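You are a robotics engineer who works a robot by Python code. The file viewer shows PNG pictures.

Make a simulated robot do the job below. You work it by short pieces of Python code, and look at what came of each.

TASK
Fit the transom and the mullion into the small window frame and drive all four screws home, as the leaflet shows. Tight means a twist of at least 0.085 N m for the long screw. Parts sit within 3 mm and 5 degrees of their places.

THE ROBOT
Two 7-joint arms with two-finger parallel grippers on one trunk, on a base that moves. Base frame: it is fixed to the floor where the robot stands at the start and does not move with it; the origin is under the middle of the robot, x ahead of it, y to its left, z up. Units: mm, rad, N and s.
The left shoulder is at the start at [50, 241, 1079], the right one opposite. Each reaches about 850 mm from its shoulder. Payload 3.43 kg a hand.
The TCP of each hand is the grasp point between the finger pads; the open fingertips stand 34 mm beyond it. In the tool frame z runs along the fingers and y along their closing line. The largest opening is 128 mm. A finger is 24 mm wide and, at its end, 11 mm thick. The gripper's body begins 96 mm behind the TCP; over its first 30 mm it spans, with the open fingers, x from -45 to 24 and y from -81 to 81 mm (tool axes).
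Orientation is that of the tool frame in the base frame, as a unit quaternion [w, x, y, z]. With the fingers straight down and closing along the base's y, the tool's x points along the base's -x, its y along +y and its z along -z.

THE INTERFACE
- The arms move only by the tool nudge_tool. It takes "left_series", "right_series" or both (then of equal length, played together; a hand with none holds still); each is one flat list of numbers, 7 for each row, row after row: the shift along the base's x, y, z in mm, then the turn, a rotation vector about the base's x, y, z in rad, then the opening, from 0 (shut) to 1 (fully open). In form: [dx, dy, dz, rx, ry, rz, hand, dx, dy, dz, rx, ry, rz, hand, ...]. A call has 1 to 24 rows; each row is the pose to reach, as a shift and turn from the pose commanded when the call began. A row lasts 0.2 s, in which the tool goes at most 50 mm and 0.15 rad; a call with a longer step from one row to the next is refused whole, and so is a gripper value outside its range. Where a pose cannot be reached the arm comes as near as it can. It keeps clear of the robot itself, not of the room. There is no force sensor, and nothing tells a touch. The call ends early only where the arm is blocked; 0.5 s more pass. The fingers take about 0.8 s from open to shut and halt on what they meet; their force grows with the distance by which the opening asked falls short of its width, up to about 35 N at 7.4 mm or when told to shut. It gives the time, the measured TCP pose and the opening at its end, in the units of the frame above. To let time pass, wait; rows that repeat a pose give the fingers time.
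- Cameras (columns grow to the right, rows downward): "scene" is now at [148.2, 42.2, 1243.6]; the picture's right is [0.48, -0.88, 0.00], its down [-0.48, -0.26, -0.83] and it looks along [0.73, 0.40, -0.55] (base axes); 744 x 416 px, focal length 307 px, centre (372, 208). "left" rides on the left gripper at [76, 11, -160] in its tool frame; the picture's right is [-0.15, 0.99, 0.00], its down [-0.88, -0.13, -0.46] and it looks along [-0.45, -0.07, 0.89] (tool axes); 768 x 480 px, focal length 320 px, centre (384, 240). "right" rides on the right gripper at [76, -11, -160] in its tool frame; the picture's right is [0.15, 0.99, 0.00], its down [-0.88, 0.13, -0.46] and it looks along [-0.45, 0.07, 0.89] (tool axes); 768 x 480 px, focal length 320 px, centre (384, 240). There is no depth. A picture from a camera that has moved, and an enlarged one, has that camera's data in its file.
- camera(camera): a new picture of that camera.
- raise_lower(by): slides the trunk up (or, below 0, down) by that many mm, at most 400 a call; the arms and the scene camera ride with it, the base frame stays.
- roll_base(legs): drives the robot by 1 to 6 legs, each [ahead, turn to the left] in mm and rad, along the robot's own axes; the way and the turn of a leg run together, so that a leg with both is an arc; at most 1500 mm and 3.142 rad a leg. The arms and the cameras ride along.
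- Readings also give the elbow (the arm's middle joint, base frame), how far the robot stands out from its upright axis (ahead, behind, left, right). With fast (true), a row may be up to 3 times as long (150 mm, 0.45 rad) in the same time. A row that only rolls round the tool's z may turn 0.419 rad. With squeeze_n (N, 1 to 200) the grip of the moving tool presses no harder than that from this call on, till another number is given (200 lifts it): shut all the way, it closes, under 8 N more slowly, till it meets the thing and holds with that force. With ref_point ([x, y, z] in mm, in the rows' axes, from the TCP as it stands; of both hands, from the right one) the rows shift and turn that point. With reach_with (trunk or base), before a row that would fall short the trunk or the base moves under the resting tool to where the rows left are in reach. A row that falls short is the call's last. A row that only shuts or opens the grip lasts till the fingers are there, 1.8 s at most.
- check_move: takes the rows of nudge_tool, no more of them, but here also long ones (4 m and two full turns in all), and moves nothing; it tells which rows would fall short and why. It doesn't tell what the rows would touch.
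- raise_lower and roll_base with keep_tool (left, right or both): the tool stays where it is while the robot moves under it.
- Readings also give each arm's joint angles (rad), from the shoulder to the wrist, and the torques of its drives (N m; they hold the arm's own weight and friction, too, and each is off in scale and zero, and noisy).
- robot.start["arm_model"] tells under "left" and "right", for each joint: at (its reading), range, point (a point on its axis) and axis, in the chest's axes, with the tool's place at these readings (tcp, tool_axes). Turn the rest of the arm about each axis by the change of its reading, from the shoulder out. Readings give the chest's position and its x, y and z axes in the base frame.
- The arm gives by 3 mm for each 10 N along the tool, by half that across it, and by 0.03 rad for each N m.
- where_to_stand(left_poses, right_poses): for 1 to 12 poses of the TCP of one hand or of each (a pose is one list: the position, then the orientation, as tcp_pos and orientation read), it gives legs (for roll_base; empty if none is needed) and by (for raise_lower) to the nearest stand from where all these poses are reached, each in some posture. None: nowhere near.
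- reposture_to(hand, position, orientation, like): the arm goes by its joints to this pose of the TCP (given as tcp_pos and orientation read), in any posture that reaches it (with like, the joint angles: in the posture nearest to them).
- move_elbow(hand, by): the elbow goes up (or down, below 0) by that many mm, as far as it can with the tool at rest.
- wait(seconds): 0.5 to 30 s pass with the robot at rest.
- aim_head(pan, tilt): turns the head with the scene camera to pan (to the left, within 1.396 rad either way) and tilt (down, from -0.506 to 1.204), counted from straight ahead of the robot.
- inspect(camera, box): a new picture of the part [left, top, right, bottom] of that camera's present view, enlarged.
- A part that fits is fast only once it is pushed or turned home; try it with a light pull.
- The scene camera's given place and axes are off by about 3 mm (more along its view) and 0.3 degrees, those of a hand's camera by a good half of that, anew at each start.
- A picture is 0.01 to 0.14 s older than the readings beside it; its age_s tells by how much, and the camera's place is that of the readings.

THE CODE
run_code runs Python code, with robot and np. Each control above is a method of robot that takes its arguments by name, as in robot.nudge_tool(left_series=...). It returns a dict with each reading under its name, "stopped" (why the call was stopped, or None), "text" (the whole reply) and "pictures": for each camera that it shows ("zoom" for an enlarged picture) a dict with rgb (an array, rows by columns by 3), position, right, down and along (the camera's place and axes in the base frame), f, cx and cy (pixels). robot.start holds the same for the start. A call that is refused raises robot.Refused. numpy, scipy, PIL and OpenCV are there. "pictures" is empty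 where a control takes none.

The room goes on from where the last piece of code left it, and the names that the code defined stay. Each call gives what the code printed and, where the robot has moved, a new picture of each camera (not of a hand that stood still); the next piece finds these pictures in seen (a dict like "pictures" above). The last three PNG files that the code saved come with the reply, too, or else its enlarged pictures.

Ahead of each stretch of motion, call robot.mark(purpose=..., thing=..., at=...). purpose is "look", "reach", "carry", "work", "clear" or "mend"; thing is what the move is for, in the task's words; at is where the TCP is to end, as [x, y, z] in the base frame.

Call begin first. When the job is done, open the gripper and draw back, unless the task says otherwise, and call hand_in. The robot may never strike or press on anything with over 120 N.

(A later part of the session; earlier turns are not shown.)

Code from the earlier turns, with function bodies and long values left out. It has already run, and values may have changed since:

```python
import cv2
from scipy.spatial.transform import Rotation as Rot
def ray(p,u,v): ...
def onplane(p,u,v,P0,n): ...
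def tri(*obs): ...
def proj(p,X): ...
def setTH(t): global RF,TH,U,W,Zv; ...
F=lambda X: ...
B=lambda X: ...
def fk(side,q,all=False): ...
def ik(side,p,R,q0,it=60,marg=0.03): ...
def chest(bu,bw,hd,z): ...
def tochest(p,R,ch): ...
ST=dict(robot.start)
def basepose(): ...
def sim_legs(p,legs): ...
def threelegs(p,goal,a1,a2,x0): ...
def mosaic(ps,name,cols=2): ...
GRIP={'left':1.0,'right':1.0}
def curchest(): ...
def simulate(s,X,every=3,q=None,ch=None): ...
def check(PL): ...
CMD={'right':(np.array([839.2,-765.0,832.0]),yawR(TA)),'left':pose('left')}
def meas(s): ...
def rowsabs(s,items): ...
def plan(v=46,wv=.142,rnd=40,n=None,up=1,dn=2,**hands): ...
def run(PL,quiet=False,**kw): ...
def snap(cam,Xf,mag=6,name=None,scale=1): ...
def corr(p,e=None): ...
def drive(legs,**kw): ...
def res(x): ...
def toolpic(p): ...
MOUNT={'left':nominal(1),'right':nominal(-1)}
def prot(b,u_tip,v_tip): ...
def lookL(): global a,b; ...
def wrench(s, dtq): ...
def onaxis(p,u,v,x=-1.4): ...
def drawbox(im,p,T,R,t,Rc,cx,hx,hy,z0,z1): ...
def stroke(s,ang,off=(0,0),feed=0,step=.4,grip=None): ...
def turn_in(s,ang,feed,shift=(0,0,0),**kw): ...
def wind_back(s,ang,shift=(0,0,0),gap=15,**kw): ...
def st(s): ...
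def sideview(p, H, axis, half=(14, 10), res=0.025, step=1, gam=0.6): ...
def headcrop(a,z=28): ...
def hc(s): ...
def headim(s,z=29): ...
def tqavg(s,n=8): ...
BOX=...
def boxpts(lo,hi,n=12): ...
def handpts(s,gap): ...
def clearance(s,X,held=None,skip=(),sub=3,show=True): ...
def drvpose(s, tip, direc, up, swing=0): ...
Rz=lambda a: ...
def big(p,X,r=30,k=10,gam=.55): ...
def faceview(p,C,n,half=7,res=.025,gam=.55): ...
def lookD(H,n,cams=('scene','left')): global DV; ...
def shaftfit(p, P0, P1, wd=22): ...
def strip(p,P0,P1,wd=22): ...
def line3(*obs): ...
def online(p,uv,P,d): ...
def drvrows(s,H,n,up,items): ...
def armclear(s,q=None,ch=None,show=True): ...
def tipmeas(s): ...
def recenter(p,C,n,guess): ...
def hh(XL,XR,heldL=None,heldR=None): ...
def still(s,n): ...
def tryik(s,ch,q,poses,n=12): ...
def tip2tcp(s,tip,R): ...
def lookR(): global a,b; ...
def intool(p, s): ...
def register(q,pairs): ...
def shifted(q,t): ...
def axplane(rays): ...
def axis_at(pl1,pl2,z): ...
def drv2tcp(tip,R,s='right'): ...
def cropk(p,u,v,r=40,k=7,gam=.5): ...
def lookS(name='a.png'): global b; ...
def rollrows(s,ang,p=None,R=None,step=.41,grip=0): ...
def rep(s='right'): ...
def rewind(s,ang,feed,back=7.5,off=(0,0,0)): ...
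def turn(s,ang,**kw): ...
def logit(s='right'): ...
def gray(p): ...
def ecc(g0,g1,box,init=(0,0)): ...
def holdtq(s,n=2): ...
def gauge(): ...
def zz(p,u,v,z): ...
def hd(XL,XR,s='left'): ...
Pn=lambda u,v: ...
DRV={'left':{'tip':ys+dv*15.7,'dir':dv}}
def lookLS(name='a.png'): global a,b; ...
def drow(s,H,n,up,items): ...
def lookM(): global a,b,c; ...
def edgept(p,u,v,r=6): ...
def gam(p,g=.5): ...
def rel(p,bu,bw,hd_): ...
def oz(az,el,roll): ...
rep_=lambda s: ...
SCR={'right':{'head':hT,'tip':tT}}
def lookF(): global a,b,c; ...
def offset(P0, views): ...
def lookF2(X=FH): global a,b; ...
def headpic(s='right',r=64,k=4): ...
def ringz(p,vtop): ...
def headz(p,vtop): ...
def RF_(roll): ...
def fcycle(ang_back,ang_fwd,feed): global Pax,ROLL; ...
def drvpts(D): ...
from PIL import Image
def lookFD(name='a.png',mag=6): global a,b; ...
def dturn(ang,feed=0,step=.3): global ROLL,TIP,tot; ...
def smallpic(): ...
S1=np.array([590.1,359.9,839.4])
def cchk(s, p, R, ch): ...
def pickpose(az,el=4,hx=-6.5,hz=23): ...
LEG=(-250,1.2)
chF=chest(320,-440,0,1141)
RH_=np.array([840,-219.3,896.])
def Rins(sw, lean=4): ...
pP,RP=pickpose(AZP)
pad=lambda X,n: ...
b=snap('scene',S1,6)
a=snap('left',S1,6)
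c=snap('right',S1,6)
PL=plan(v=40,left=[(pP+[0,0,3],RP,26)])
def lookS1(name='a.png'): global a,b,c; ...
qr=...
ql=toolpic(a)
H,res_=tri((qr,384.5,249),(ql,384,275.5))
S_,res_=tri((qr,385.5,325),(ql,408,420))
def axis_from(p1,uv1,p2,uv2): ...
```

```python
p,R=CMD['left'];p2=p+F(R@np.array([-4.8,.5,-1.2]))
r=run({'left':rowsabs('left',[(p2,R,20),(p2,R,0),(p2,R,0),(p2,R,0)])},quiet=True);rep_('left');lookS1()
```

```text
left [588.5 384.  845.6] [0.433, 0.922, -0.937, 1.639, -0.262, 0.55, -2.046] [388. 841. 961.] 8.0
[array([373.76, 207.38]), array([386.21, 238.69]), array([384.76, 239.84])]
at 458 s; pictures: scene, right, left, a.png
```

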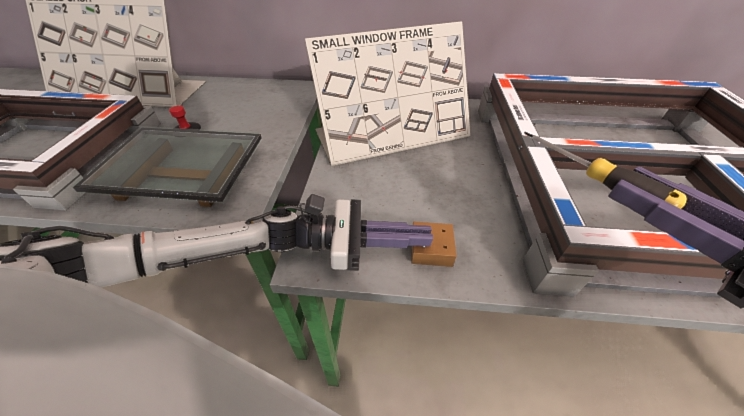

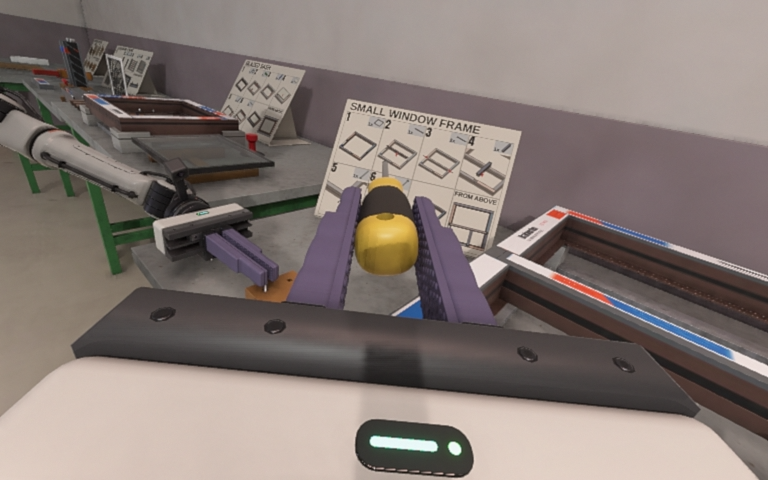

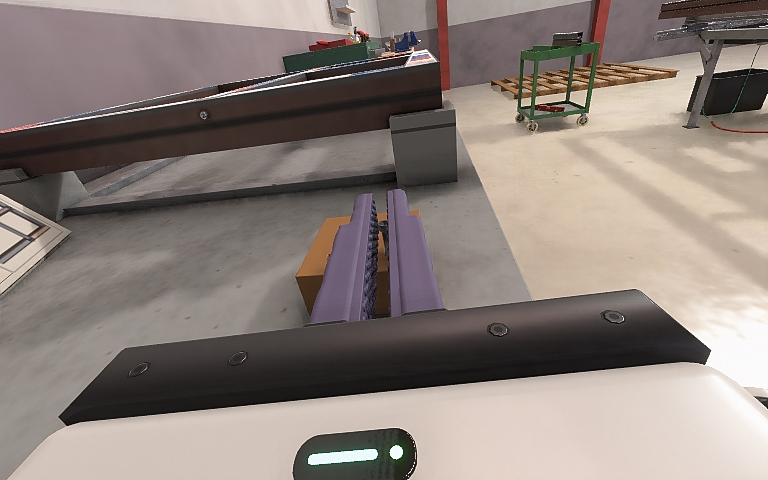

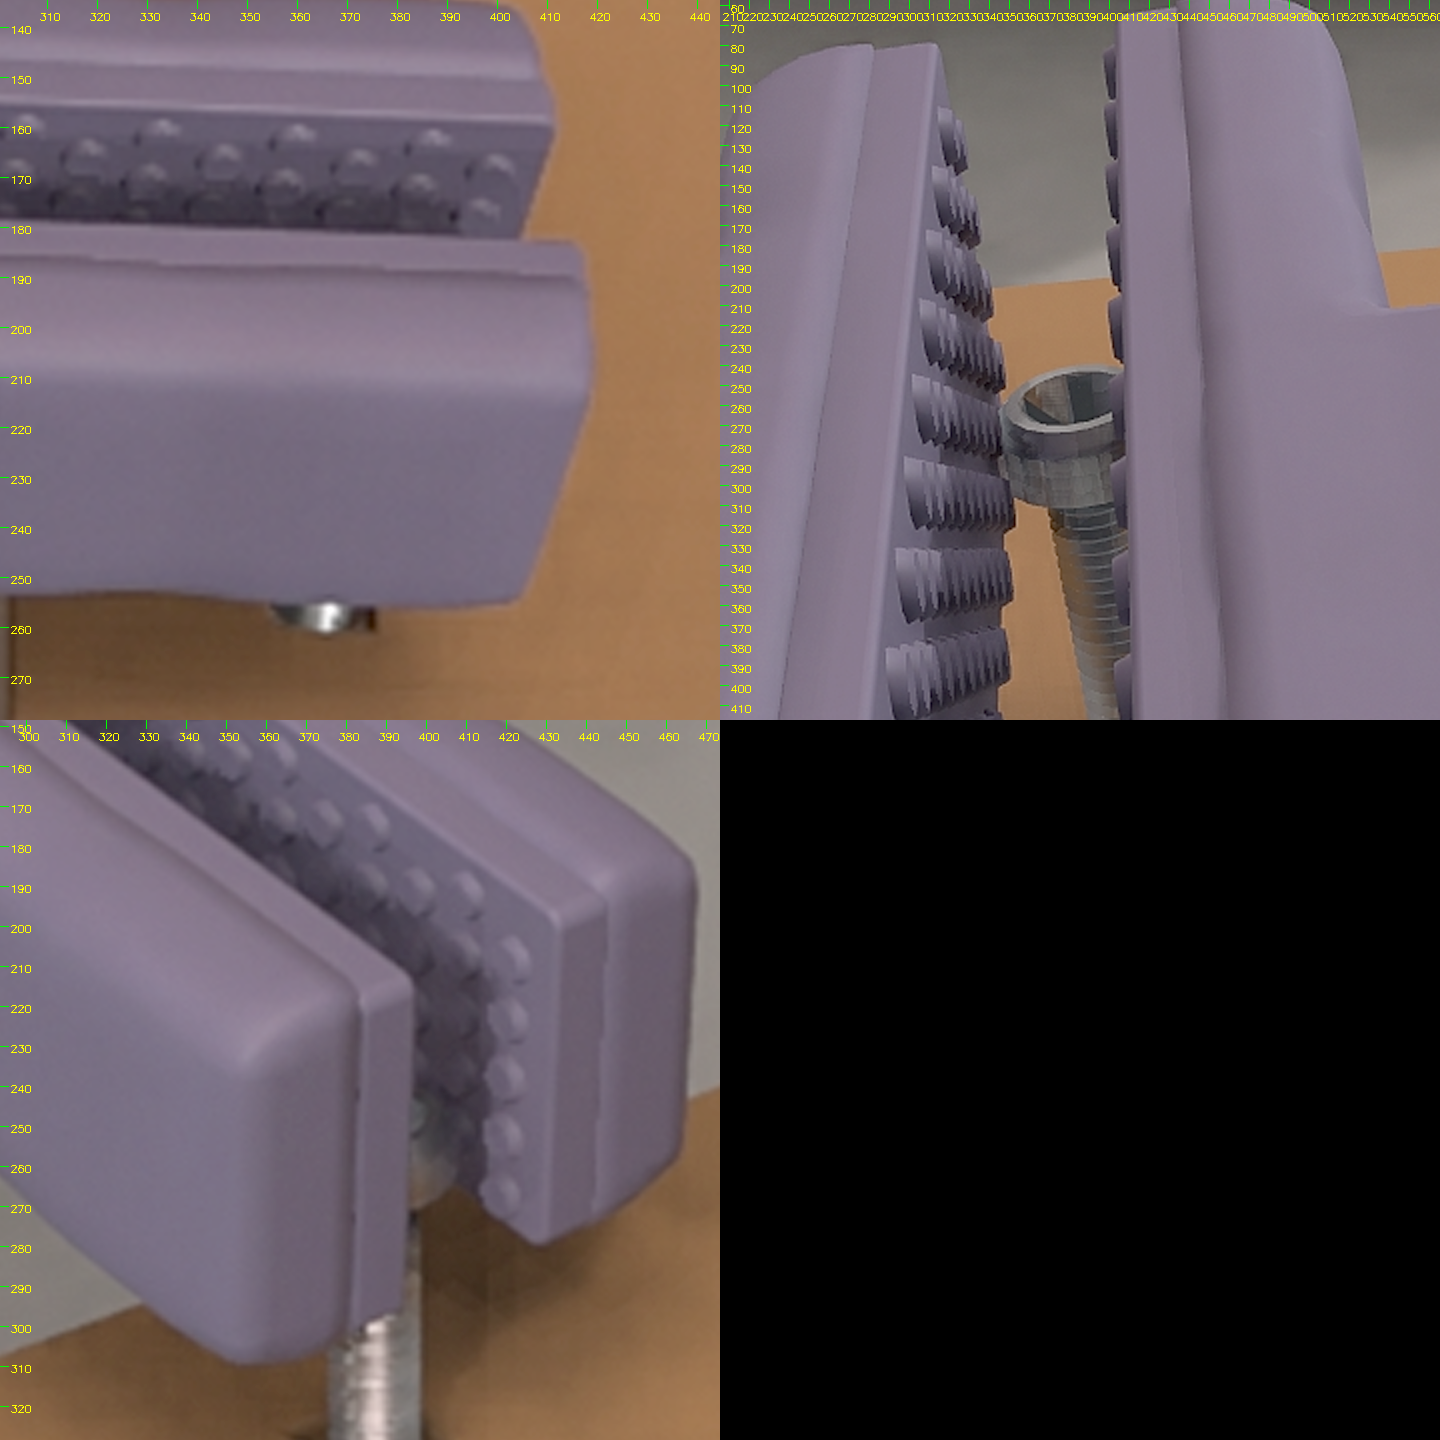

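```python
BOX.pop('s1',None)
p,R=CMD['left'];pC,RC=cchk('left',np.array([885,-219.3,990.]),Rins(0),chF);print(pC)
PL=plan(v=40,rnd=18,left=[(p+[0,0,62],R,0),(p*.7+pC*.3+[0,0,75],Rot.from_rotvec(Rot.from_matrix(RC@R.T).as_rotvec()*.25).as_matrix()@R,0),(pC,RC,0)])
X=PL['left'];print(len(X),X[:4,:3]);SP=np.array([[-6.5-l,0,21+l*.06] for l in range(0,54,4)])
clearance('left',X,held=(SP,2.5));simulate('left',X,3);hd(X,still('right',len(X)),'right');check(PL)
```

```text
[691.85 451.36 986.34]
16 [[587.09 383.74 865.7 ]
 [588.13 384.41 905.47]
 [597.57 390.5  926.18]
 [607.17 396.7  943.03]]
left clearance {('hand', 'table'): (21.9, 0), ('hand', 'block'): (21.3, 0), ('held', 'table'): (7.5, 0), ('held', 'block'): (-18.7, 0)}
2 [598. 391. 926.] [ 0.78  1.15 -1.17  1.92 -0.36  0.29 -1.61] 0.0 elb [ 412.  872. 1041.]
5 [625. 408. 965.] [ 2.17  1.04 -2.49  2.04 -0.76  0.09 -0.51] 0.0 elb [ 446.  845. 1218.]
8 [647. 422. 972.] [ 2.33  0.83 -2.5   1.92 -1.15  0.46  0.31] 0.0 elb [ 452.  799. 1275.]
11 [669. 437. 979.] [ 2.3   0.59 -2.45  1.61 -0.91  0.89  0.4 ] 0.0 elb [ 468.  730. 1302.]
14 [689. 450. 986.] [ 2.17  0.36 -2.46  1.19 -0.74  1.31  0.42] 0.0 elb [ 486.  653. 1291.]
15 [692. 451. 986.] [ 2.15  0.33 -2.46  1.12 -0.73  1.37  0.42] 0.0 elb [ 489.  642. 1286.]
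driver-other hand (142.7, 15)
every row is in reach
at 458 s; pictures: scene
```

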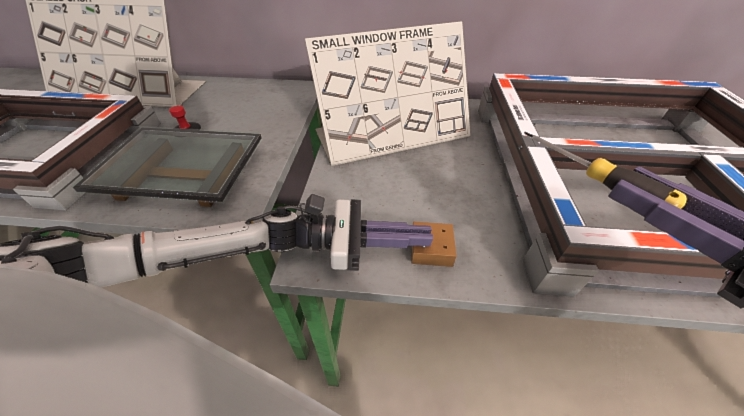

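```python
hd_=np.degrees(basepose()[2])
PL=plan(v=40,rnd=18,left=[(p+[0,0,62],R,0),(p*.45+pC*.55+[0,-25,35],oz(-78+hd_,42,-36),0),(pC,RC,0)])
X=PL['left'];print(len(X),X[:4,:3])
clearance('left',X,held=(SP,2.5));q=simulate('left',X,2);hd(X,still('right',len(X)),'right');check(PL)
```

```text
17 [[587.09 383.74 865.66]
 [588.27 383.99 905.33]
 [597.62 385.97 916.98]
 [606.99 387.95 925.16]]
left clearance {('hand', 'table'): (21.8, 0), ('hand', 'block'): (21.3, 0), ('held', 'table'): (7.5, 0), ('held', 'block'): (-18.7, 0)}
1 [588. 384. 905.] [ 0.55  1.04 -0.98  1.81 -0.27  0.45 -1.88] 0.0 elb [400. 859. 998.]
3 [607. 388. 925.] [ 1.1   1.14 -1.44  1.84 -0.53  0.41 -1.25] 0.0 elb [ 437.  860. 1072.]
5 [626. 392. 942.] [ 1.51  1.07 -1.73  1.76 -0.74  0.58 -0.72] 0.0 elb [ 463.  840. 1124.]
7 [644. 396. 958.] [ 1.7   0.94 -1.83  1.57 -0.79  0.87 -0.42] 0.0 elb [ 485.  805. 1159.]
9 [657. 410. 965.] [ 1.88  0.86 -1.96  1.56 -0.92  0.95 -0.06] 0.0 elb [ 489.  787. 1196.]
11 [668. 424. 972.] [ 2.    0.74 -2.06  1.48 -0.99  1.09  0.21] 0.0 elb [ 494.  757. 1228.]
13 [680. 438. 979.] [ 2.05  0.59 -2.13  1.34 -0.99  1.27  0.4 ] 0.0 elb [ 499.  715. 1251.]
15 [690. 449. 985.] [ 2.04  0.45 -2.18  1.16 -0.97  1.44  0.5 ] 0.0 elb [ 502.  672. 1258.]
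16 [692. 451. 986.] [ 2.04  0.42 -2.2   1.12 -0.97  1.48  0.51] 0.0 elb [ 503.  663. 1258.]
driver-other hand (142.7, 16)
every row is in reach
at 458 s; pictures: scene
```

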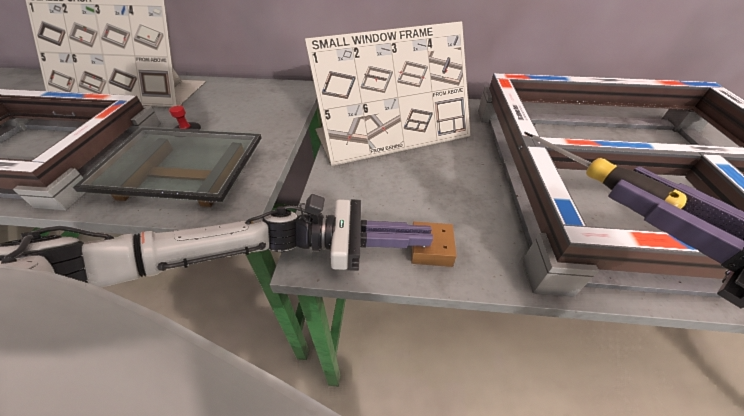

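```python
X=np.vstack([rowsabs('left',[(p+[.5,0,8],R,0),(p+[.7,0,30],R,0)]),X[1:]])
robot.mark(purpose='carry',thing='last screw',at=B(pC).tolist())
r=run({'left':X})
T,Rm=meas('left');SM=T+F(Rm@np.array([-32,0,22.]))
b=snap('scene',SM,6);a=snap('left',T+F(Rm@np.array([-20,0,22.])),4);c=snap('right',SM,6)
mosaic([cropk(b,*proj(corr(b),B(SM)),90,4,.7),cropk(a,384,240,180,2,.7),cropk(c,*proj(corr(c),B(SM)),120,3,.7)],'a.png')
```

```text
t 462.3 stopped None base [ 85.3  442.48  -0.36] chest z 1137.3 out [678.0, 280.0, 429.0, 572.0]
left tcp [691.52 451.53 985.5 ] z [-0.069, 0.021, -0.997] x [0.935, -0.347, -0.072] gap 8.0 elb [ 506.24  664.3  1254.6 ]
   q [2.023, 0.429, -2.168, 1.115, -0.988, 1.484, 0.518] tq [15.56, -0.98, 4.07, -2.97, 0.02, 0.1, 0.03]
right tcp [ 522.23  117.4  1030.  ] z [0.752, 0.659, 0.002] x [-0.003, 0.001, 1.0] gap 32.8 elb [ 49.27 -74.83 994.2 ]
   q [0.494, 1.011, -0.546, 1.861, -0.705, 0.559, -1.293] tq [10.08, 4.67, 7.36, 2.64, 0.59, -0.49, -0.09]
  > left joints allow a turn about the tool's z of: [3.491, -2.618]
left meas-cmd [-0.33  0.17 -0.84] [-3.61  3.44  2.79]
at 462 s; pictures: scene, right, left, a.png
```

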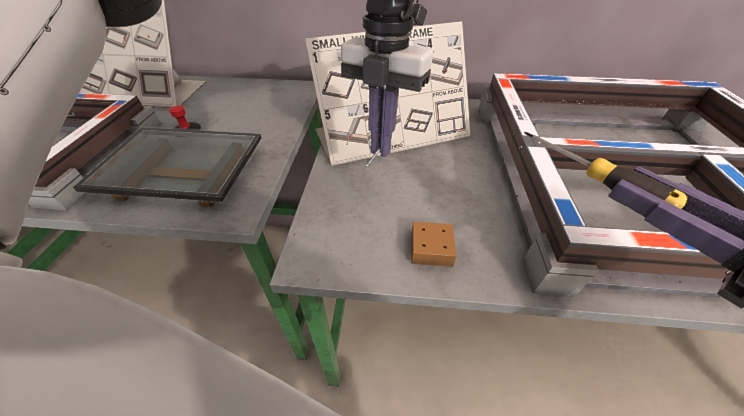

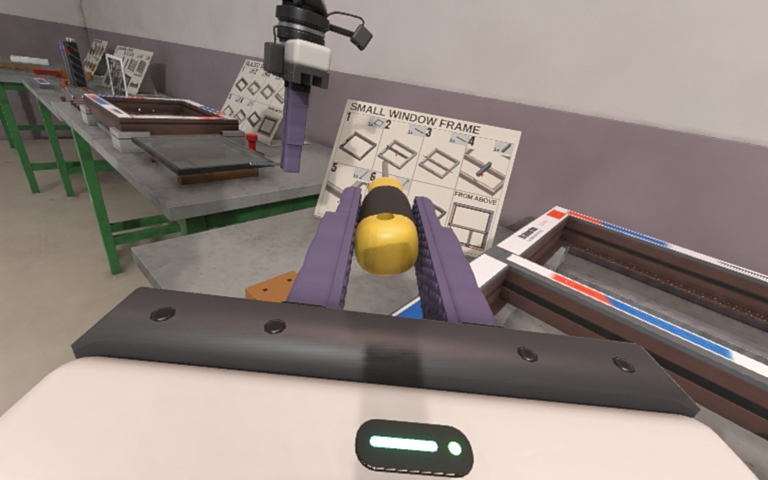

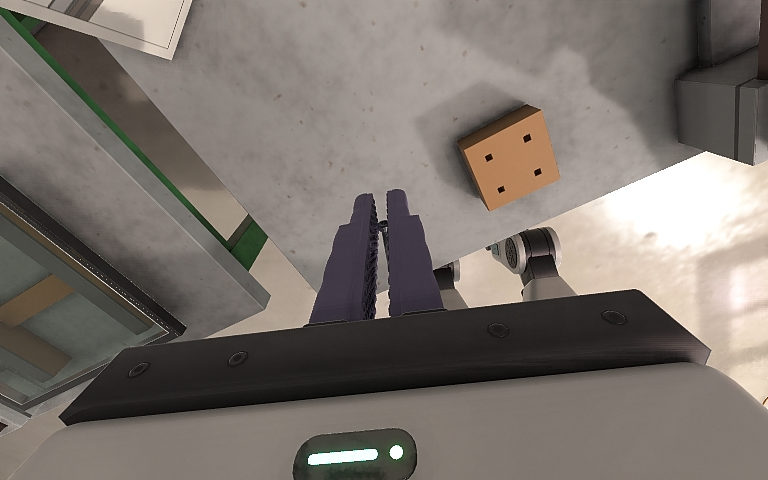

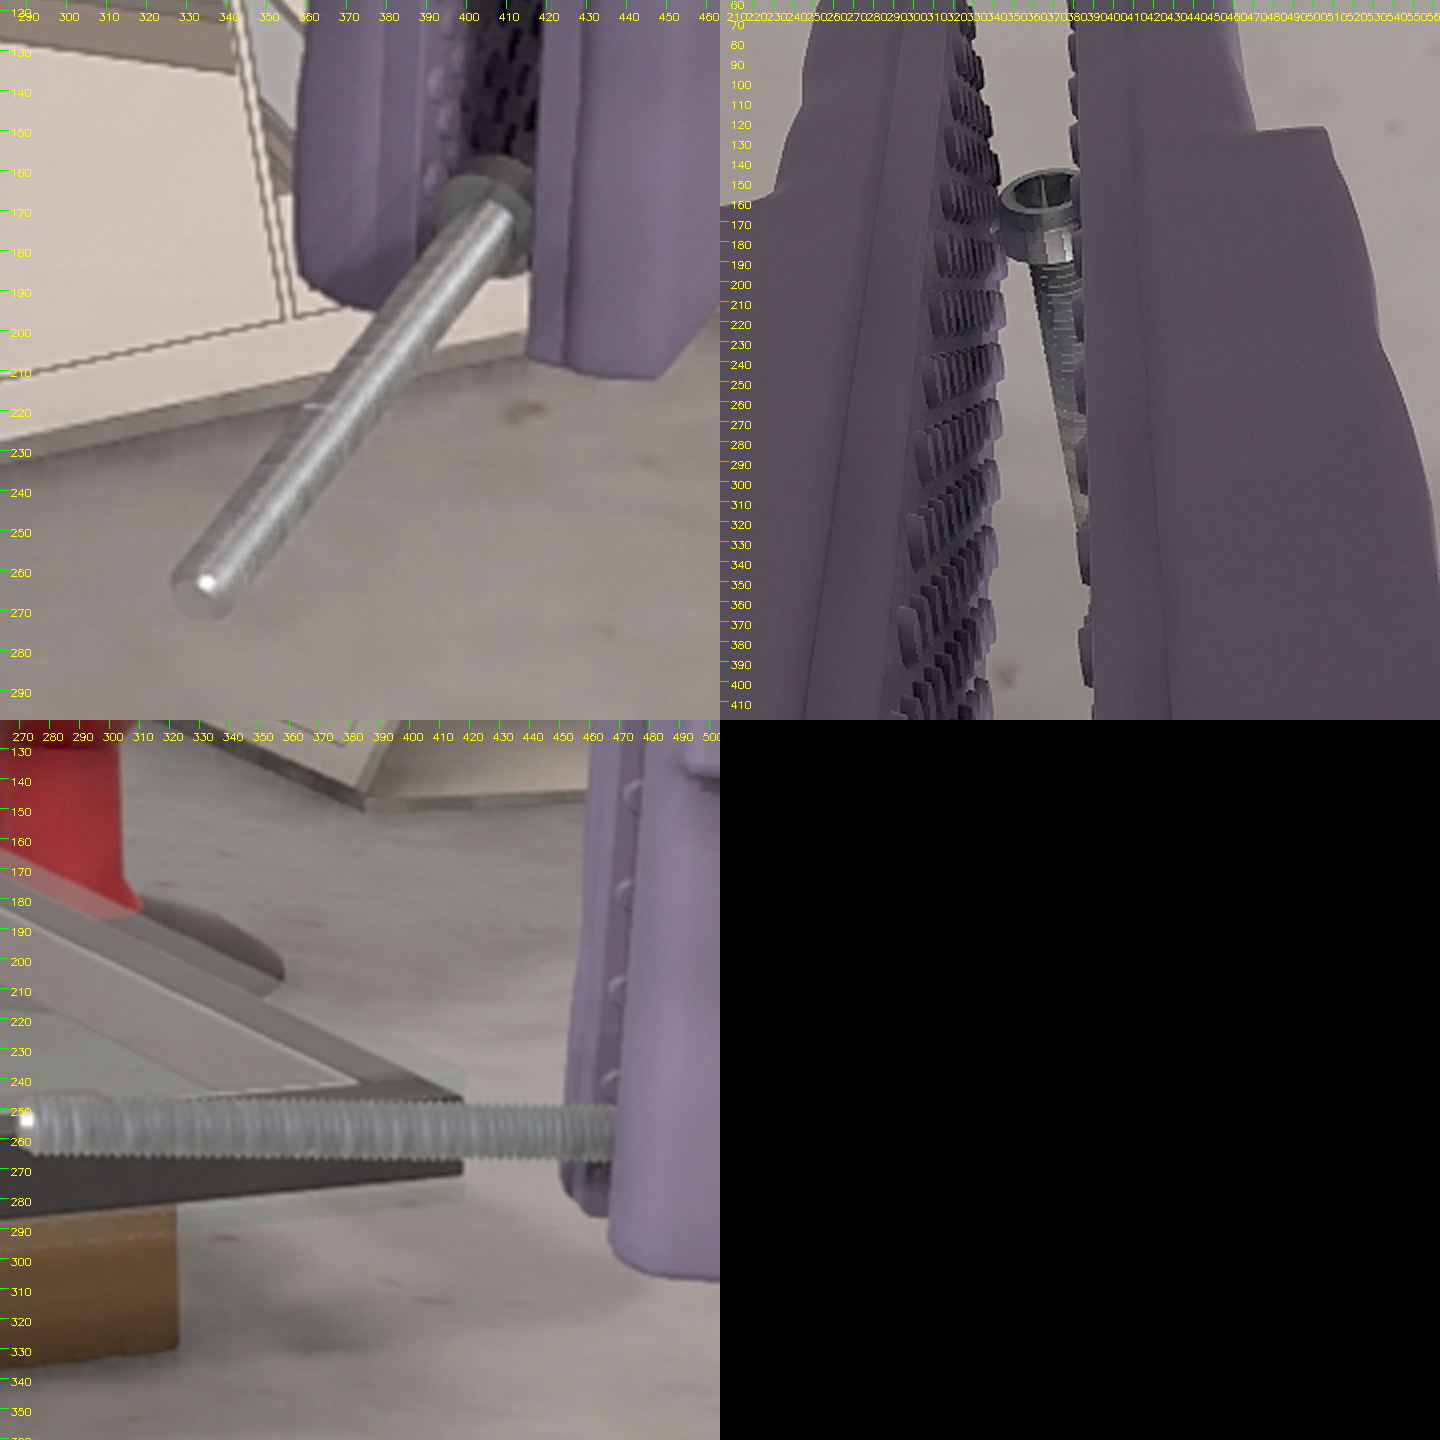

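```python
qs,qr,ql=intool(b,'left'),intool(c,'left'),toolpic(a)
d=axis_from(qs,[(406.5,172),(370.5,218.5),(334.5,264.5)],qr,[(465,258.2),(380,256.9),(275,255.3)]);d=-d if d[0]>0 else d;print('dir',np.round(d,4).tolist())
o,dr=ray(ql,368,155.5)
for z in(19,20,21,22): print(onplane(ql,368,155.5,[0,0,z],np.array([0,0,1.])))
print([onplane(ql,*uv,[0,0,z],np.array([0,0,1.])).round(2) for uv,z in(((358.5,192),20.5),((381,310),22))])
print('tip',tri((qs,333,266.5),(qr,267,255)),'neck',tri((qs,406.5,172),(qr,470,258.3)))
```

```text
plane res mrad [ 0.03 -0.06  0.03]
plane res mrad [ 0. -0.  0.]
dir [-0.9974, 0.0076, 0.0712]
[-4.03  0.19 19.  ]
[-4.47  0.12 20.  ]
[-4.91  0.05 21.  ]
[-5.35 -0.01 22.  ]
[array([-10.67,  -2.32,  20.5 ]), array([-33.41,  -2.06,  22.  ])]
tip (array([-59.28,  -0.05,  27.27]), array([1.04, 1.04])) neck (array([-9.42, -0.2 , 23.47]), array([1.29, 1.29]))
at 462 s; pictures: none, as the robot has not moved
```

```python
SCR['left']={'tip':np.array([-58,0.2,24.8]),'head':np.array([-5,0,21.]),'dir':np.array([-.9974,.005,.071])}
legs=threelegs(basepose(),np.array([315,-440,0]),250,130,[-1.2,500,1.57]);print(legs)
path=sim_legs(basepose(),legs);print(path[[9,19,39,49,59]].round(2))
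for s in('left','right'):
    pc,Rc=tochest(B(CMD[s][0]),CMD[s][1],curchest());X=[]
    for b_ in path:
        ch=chest(*b_,1137.3);X.append(np.concatenate([F(ch[0]+ch[1]@pc),Rot.from_matrix(ch[1]@Rc).as_quat(),[GRIP[s]]]))
    X=np.array(X);clearance(s,X,held=drvpts(DRV[s]) if s in DRV else (SP,2.5));print(X[[4,9,19,39,49,59],:3].round(0),'leaflet',(((X[:,:2]-[860,596])@[.911,.413]).max()).round(0))
print(ST['head pan, tilt'],ST['trunk travel left (down, up)'])
```

```text
[[250.0, -1.1964289642246746], [608.038052552502, 0.0], [130.0, 1.55398292496234]]
[[ 182.85  367.29   -0.96]
 [ 221.11  250.22   -1.55]
 [ 231.33 -357.73   -1.55]
 [ 256.33 -415.99   -0.78]
 [ 315.   -440.     -0.  ]]
left clearance {}
[[ 722.  242.  986.]
 [ 689.   33.  986.]
 [ 451. -311.  986.]
 [ 461. -919.  986.]
 [ 814. -655.  986.]
 [ 880. -219.  986.]] leaflet -220.0
right clearance {}
[[ 462.  -28. 1030.]
 [ 361. -148. 1030.]
 [  78. -276. 1030.]
 [  88. -884. 1030.]
 [ 523. -891. 1030.]
 [ 838. -592. 1030.]] leaflet -510.0
[0.45, 0.799] [-310.0, 91.0]
at 462 s; pictures: none, as the robot has not moved
```

```python
robot.mark(purpose='carry',thing='last screw to the rear of the transom',at=B(np.array([905,-219.3,921.])).tolist())
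r=drive(legs)
```

```text
t 472.4 stopped None base [ 330.78 -429.81    0.  ] chest z 1137.5 out [678.0, 280.0, 429.0, 572.0]
left tcp [ 894.28 -206.21  985.9 ] z [-0.069, -0.004, -0.998] x [0.998, 0.0, -0.069] gap 8.0 elb [ 643.98  -71.7  1253.7 ]
   q [2.023, 0.429, -2.166, 1.117, -0.991, 1.485, 0.517] tq [15.53, -0.75, 4.14, -2.62, 0.01, -0.04, 0.04]
right tcp [ 853.98 -580.23 1030.1 ] z [0.472, 0.882, 0.005] x [-0.007, -0.001, 1.0] gap 32.8 elb [ 479.43 -928.    993.7 ]
   q [0.492, 1.009, -0.545, 1.859, -0.705, 0.56, -1.293] tq [9.99, 5.3, 7.2, 2.9, 0.59, -0.57, -0.08]
at 472 s; pictures: scene, right, left
```

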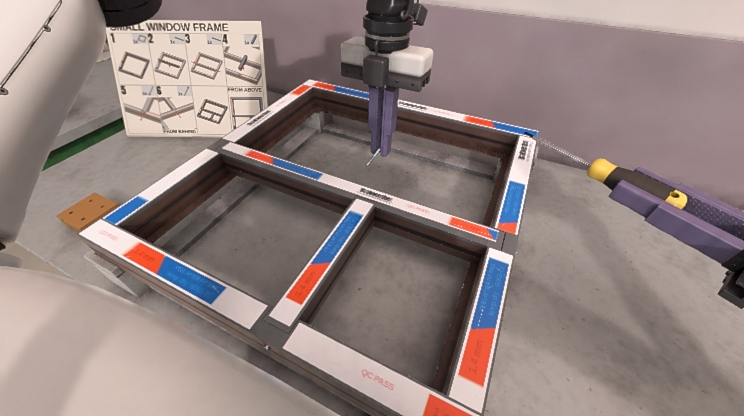

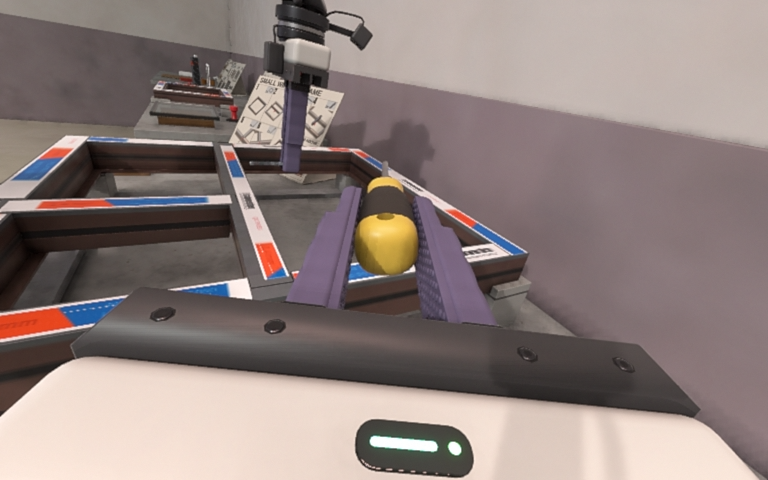

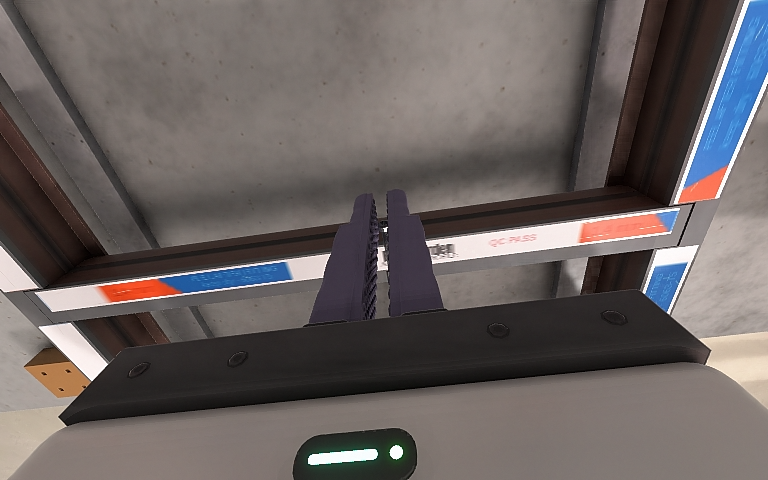

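```python
from scipy.spatial import cKDTree
def Lpose(sw,u_head,o=(0,0)): # left TCP with the screw's head top at u_head on the hole's axis
    R=Rins(sw);return np.array([u_head,RH_[1]+o[0],RH_[2]+o[1]])-F(R@SCR['left']['head']),R
ch=curchest();qL=np.array(ST['left_joint angles']);pts=[]
for sw,uh in [(0,915),(0,880),(0,846),(.3,846),(.6,846),(.87,846),(.3,846),(-.3,846),(-.6,846),(-.87,846)]:
    p,R=Lpose(sw,uh);qL,e=ik('left',*tochest(B(p),R,ch),qL,it=200);J=np.array([F(ch[0]+ch[1]@x) for x in fk('left',qL,True)[2]])
    print(sw,uh,p.round(0),qL.round(2),round(e,4),'elb',J[3].round(0),'wrist',J[5].round(0))
    pts.append(p+handpts('left',16)@(RF.T@R).T)
    d=J[5]-J[3];d/=np.linalg.norm(d);e1=np.cross(d,[0,0,1]);e1/=np.linalg.norm(e1);e2=np.cross(d,e1)
    pts.append(np.array([J[3]+(J[5]-J[3])*t+55*(e1*np.cos(x)+e2*np.sin(x)) for t in np.linspace(0,1.1,8) for x in np.linspace(0,6.28,10)]))
LT=cKDTree(np.vstack(pts));SH=F(ch[0]+ch[1]@np.array([50,-241,0]));HP=handpts('right',33);DP,DR=drvpts(DRV['right']);tm,Rm_=MOUNT['right']
best=[]
for wu in range(800,960,25):
 for ww in range(-800,-560,30):
  for wz in(1000,1040,1090,1150):
    W=np.array([wu,ww,wz],float)
    if np.linalg.norm(W-SH)>575: continue
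    for az in(50,60,70,80):
     for el in(0,10,20):
      for ro in(0,20,40):
        R=RF.T@oz(az,el,ro);T=W+R[:,2]*236;C=T+R@tm;v=(R@Rm_).T@(RH_-C)
        uu,vv=384+320*v[0]/v[2],240+320*v[1]/v[2]
        if not(60<uu<290 and 30<vv<265): continue
        if C[2]+(896-C[2])*(-430-C[1])/(-219-C[1])<935: continue
        Hw=T+HP@R.T;Dw=T+DP@R.T
        if min(Hw[:,2].min(),(Dw[:,2]-DR).min())<945: continue
        cl=min(LT.query(Hw)[0].min(),(LT.query(Dw)[0]-DR).min())
        if cl<45: continue
        dv=C-RH_;dist=np.linalg.norm(dv);best.append((dv[0]/dist/dist*1000,np.degrees(np.arcsin(dv[0]/dist)),dist,np.degrees(np.arcsin(dv[2]/dist)),az,el,ro,*T,uu,vv,cl))
best=np.array(sorted(best,reverse=True));np.set_printoptions(linewidth=200);print(best[:12].round(1))
```

```text
0 915 [ 921. -219.  917.] [ 1.86  0.34 -2.18  0.96 -1.01  1.4   0.47] 0.0 elb [ 668. -100. 1212.] wrist [ 938. -219. 1152.]
0 880 [ 886. -219.  917.] [ 1.94  0.43 -2.2   1.21 -1.04  1.34  0.58] 0.0 elb [ 653.  -72. 1230.] wrist [ 903. -219. 1152.]
0 846 [ 852. -219.  917.] [ 2.    0.51 -2.22  1.41 -1.06  1.29  0.68] 0.0001 elb [ 637.  -50. 1242.] wrist [ 869. -219. 1152.]
0.3 846 [ 852. -213.  916.] [ 1.92  0.7  -2.13  1.41 -0.93  1.21  0.47] 0.0 elb [ 615.    0. 1213.] wrist [ 869. -144. 1141.]
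0.6 846 [ 852. -208.  913.] [ 1.78  0.84 -2.02  1.34 -0.74  1.19  0.22] 0.0 elb [ 596.   31. 1176.] wrist [ 869.  -75. 1107.]
0.87 846 [ 852. -204.  909.] [ 1.61  0.9  -1.9   1.23 -0.53  1.24 -0.02] 0.0 elb [ 587.   43. 1140.] wrist [ 869.  -24. 1061.]
0.3 846 [ 852. -213.  916.] [ 1.92  0.7  -2.13  1.41 -0.93  1.21  0.47] 0.0 elb [ 615.   -0. 1214.] wrist [ 869. -144. 1141.]
-0.3 846 [ 852. -225.  916.] [ 2.02  0.28 -2.31  1.35 -1.14  1.4   0.83] 0.0 elb [ 658. -114. 1255.] wrist [ 869. -295. 1141.]
-0.6 846 [ 852. -231.  913.] [ 1.97  0.06 -2.39  1.24 -1.19  1.55  0.91] 0.0 elb [ 671. -183. 1245.] wrist [ 869. -364. 1107.]
-0.87 846 [ 852. -235.  909.] [ 1.87 -0.14 -2.49  1.08 -1.23  1.71  0.94] 0.0 elb [ 676. -241. 1213.] wrist [ 869. -415. 1061.]
[[   0.7   18.2  477.    38.8   60.    20.     0.  1060.9 -457.9 1069.3   84.   240.3   58.2]
 [   0.6   18.2  504.    36.3   70.    20.    20.  1025.8 -471.6 1069.3  215.1  261.8   71.1]
 [   0.6   16.4  468.3   39.6   70.    20.     0.  1025.8 -441.6 1069.3  164.5  217.1   45.2]
 [   0.6   17.3  498.9   36.8   60.    20.     0.  1060.9 -487.9 1069.3   85.9  221.9   81. ]
 [   0.6   15.5  446.9   27.3   60.    10.     0.  1041.2 -478.7  999.    69.1  201.2   66.7]
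 [   0.6   15.9  470.9   32.8   70.    10.     0.  1029.5 -461.6 1049.   152.3  225.9   63.1]
 [   0.6   16.7  502.9   30.4   60.    10.     0.  1066.2 -508.7 1049.    64.1  229.2  101.3]
 [   0.6   17.4  526.7   34.5   70.    20.    20.  1025.8 -501.6 1069.3  214.2  248.    85.3]
 [   0.6   15.6  478.8   25.2   70.    10.    20.  1004.5 -491.6  999.   209.5  239.6   59.4]
 [   0.6   15.7  490.3   37.5   70.    20.     0.  1025.8 -471.6 1069.3  167.7  200.8   72.6]
 [   0.5   16.6  521.6   34.9   60.    20.     0.  1060.9 -517.9 1069.3   87.6  205.2  106.8]
 [   0.5   16.8  533.8   28.4   70.    10.    20.  1029.5 -521.6 1049.   211.2  262.4   95.3]]
at 472 s; pictures: none, as the robot has not moved
```

```python
pI,RI=Lpose(0,840+14+53);print(pI)
ROBS=(np.array([1005,-492,1002.]),oz(70,10,18))
PL=plan(v=30,rnd=25,left=[(pI+[3,0,45],RI,0),(pI,RI,0)],right=[(ROBS[0],ROBS[1],0)])
SP=np.array([SCR['left']['head']+SCR['left']['dir']*l for l in range(0,54,4)])
clearance('left',PL['left'],held=(SP,2.5));clearance('right',PL['right'],held=drvpts(DRV['right']));hh(PL['left'],PL['right']);hd(PL['left'],PL['right'],'right');simulate('right',PL['right'],3);check(PL)
robot.mark(purpose='carry',thing='rear screw',at=B(pI).tolist())
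r=run(PL)
def lookI(name='a.png',X=RH_+[8,0,0],rs=60,rr=72):
    global a,b,c
    b=snap('scene',X,6);c=snap('right',X,6)
    mosaic([cropk(b,*proj(corr(b),B(X)),rs,720//(2*rs),.7),cropk(c,*proj(corr(c),B(X)),rr,720//(2*rr),.6)],name)
lookI(rr=90,rs=90)
```

```text
[ 913.45 -219.3   916.6 ]
left clearance {('held', 'transom'): (12.5, 7)}
right clearance {}
hand-hand (168.0, 7)
driver-other hand (105.7, 3)
2 [ 912. -546. 1019.] [ 0.79  0.85 -0.78  1.62 -0.82  0.64 -1.09] 0.0 elb [ 545. -894.  997.]
5 [ 982. -506. 1006.] [ 1.04  0.6  -0.92  1.2  -0.86  0.81 -0.98] 0.0 elb [ 617. -831. 1013.]
7 [1005. -492. 1002.] [ 1.11  0.49 -0.94  1.01 -0.86  0.9  -0.98] 0.0 elb [ 640. -802. 1024.]
every row is in reach
t 474.4 stopped None base [ 330.9  -429.74    0.  ] chest z 1137.5 out [716.0, 280.0, 408.0, 440.0]
left tcp [ 916.01 -219.61  915.8 ] z [-0.069, -0.004, -0.998] x [0.998, 0.0, -0.069] gap 8.0 elb [ 665.87  -94.93 1217.  ]
   q [1.868, 0.36, -2.169, 1.011, -1.026, 1.388, 0.494] tq [16.55, 0.23, 4.16, -2.29, 0.08, 0.01, 0.03]
right tcp [1006.61 -492.96 1000.6 ] z [0.334, 0.927, -0.172] x [0.344, 0.05, 0.937] gap 32.8 elb [ 642.58 -795.9  1024.4 ]
   q [1.112, 0.476, -0.92, 0.981, -0.871, 0.92, -0.997] tq [16.99, 1.84, 5.72, 3.46, 0.81, -0.55, -0.05]
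  > left joints allow a turn about the tool's z of: [3.491, -2.618]
  > right joints allow a turn about the tool's z of: [4.712, -2.094]
left meas-cmd [ 2.56 -0.31 -0.8 ] [-4.26 -0.48  0.49]
right meas-cmd [ 1.61 -0.96 -1.4 ] [ 0.63 -2.38  3.41]
at 474 s; pictures: scene, right, left, a.png
```

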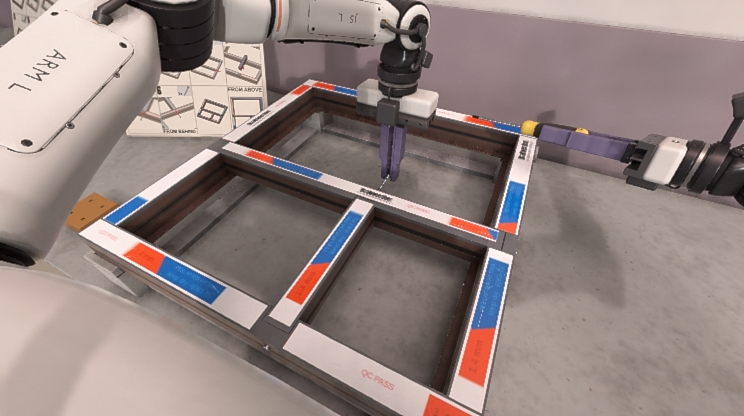

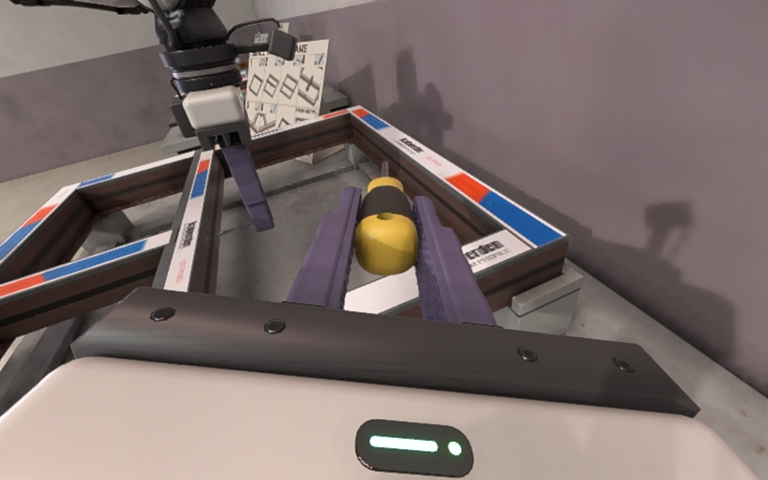

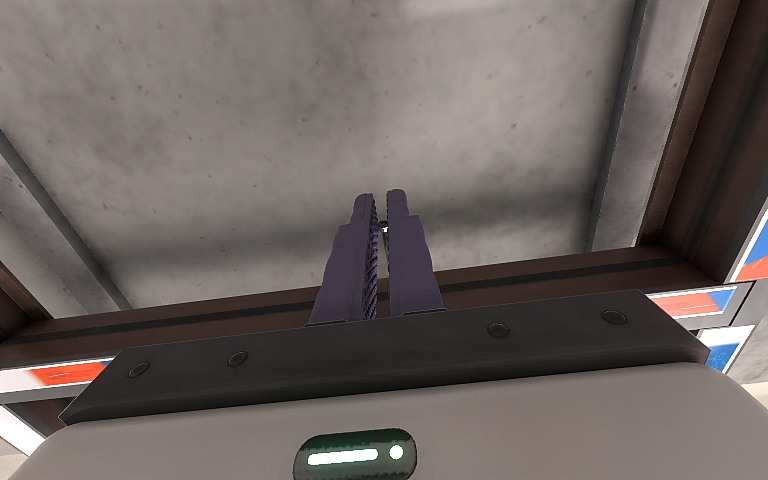

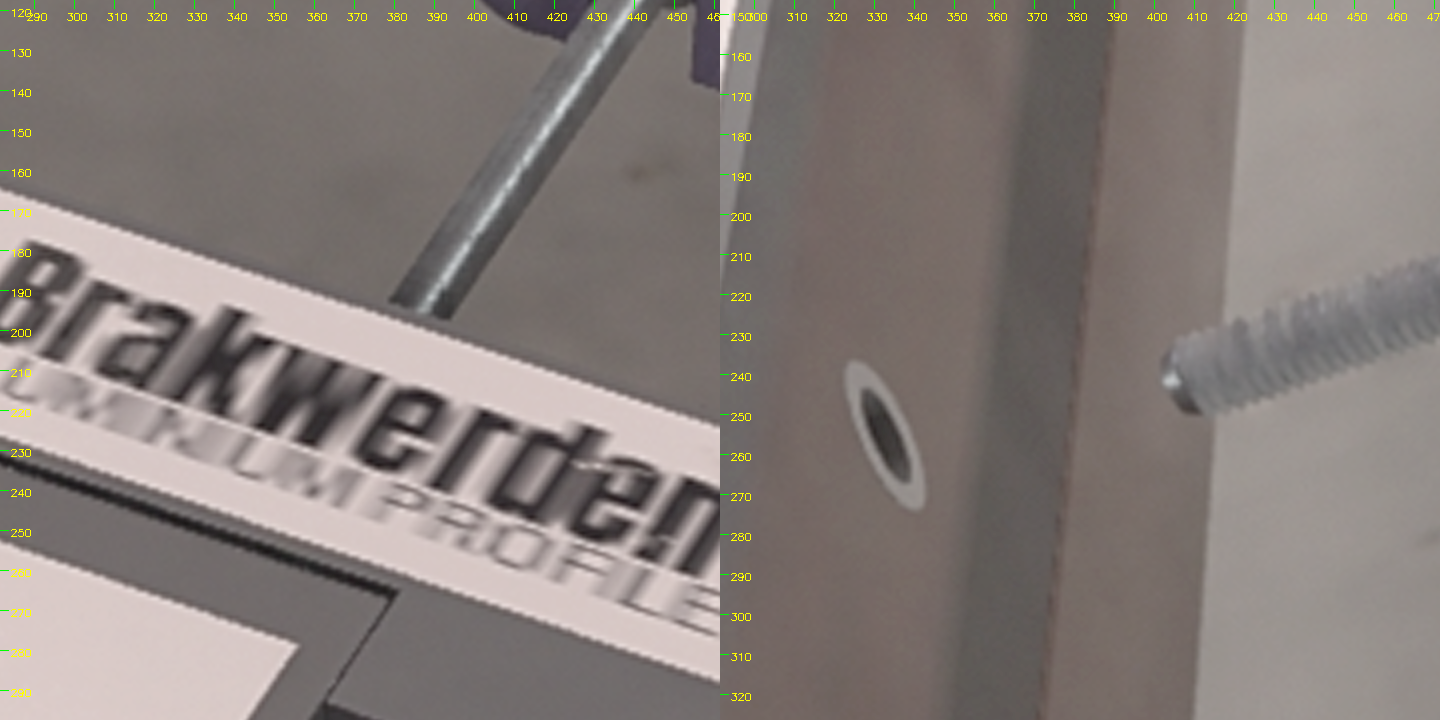

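```python
def gpic(p,g=.7,k=2):
    im=np.asarray(p['rgb']);o=cv2.resize(im,None,fx=k,fy=k,interpolation=cv2.INTER_CUBIC);o=np.clip(255*(o/255.)**g,0,255).astype(np.uint8)
    for t in range(0,im.shape[1],50): cv2.line(o,(t*k+k//2,0),(t*k+k//2,8),(0,255,0),1);cv2.putText(o,str(t),(t*k-6,22),0,.45,(255,255,0),1)
    for t in range(0,im.shape[0],50): cv2.line(o,(0,t*k+k//2),(8,t*k+k//2),(0,255,0),1);cv2.putText(o,str(t),(10,t*k+8),0,.45,(255,255,0),1)
    return o
Image.fromarray(gpic(b)).save('a.png');Image.fromarray(gpic(c,.6)).save('b.png')
```

```text
at 474 s; pictures: a.png, b.png
```

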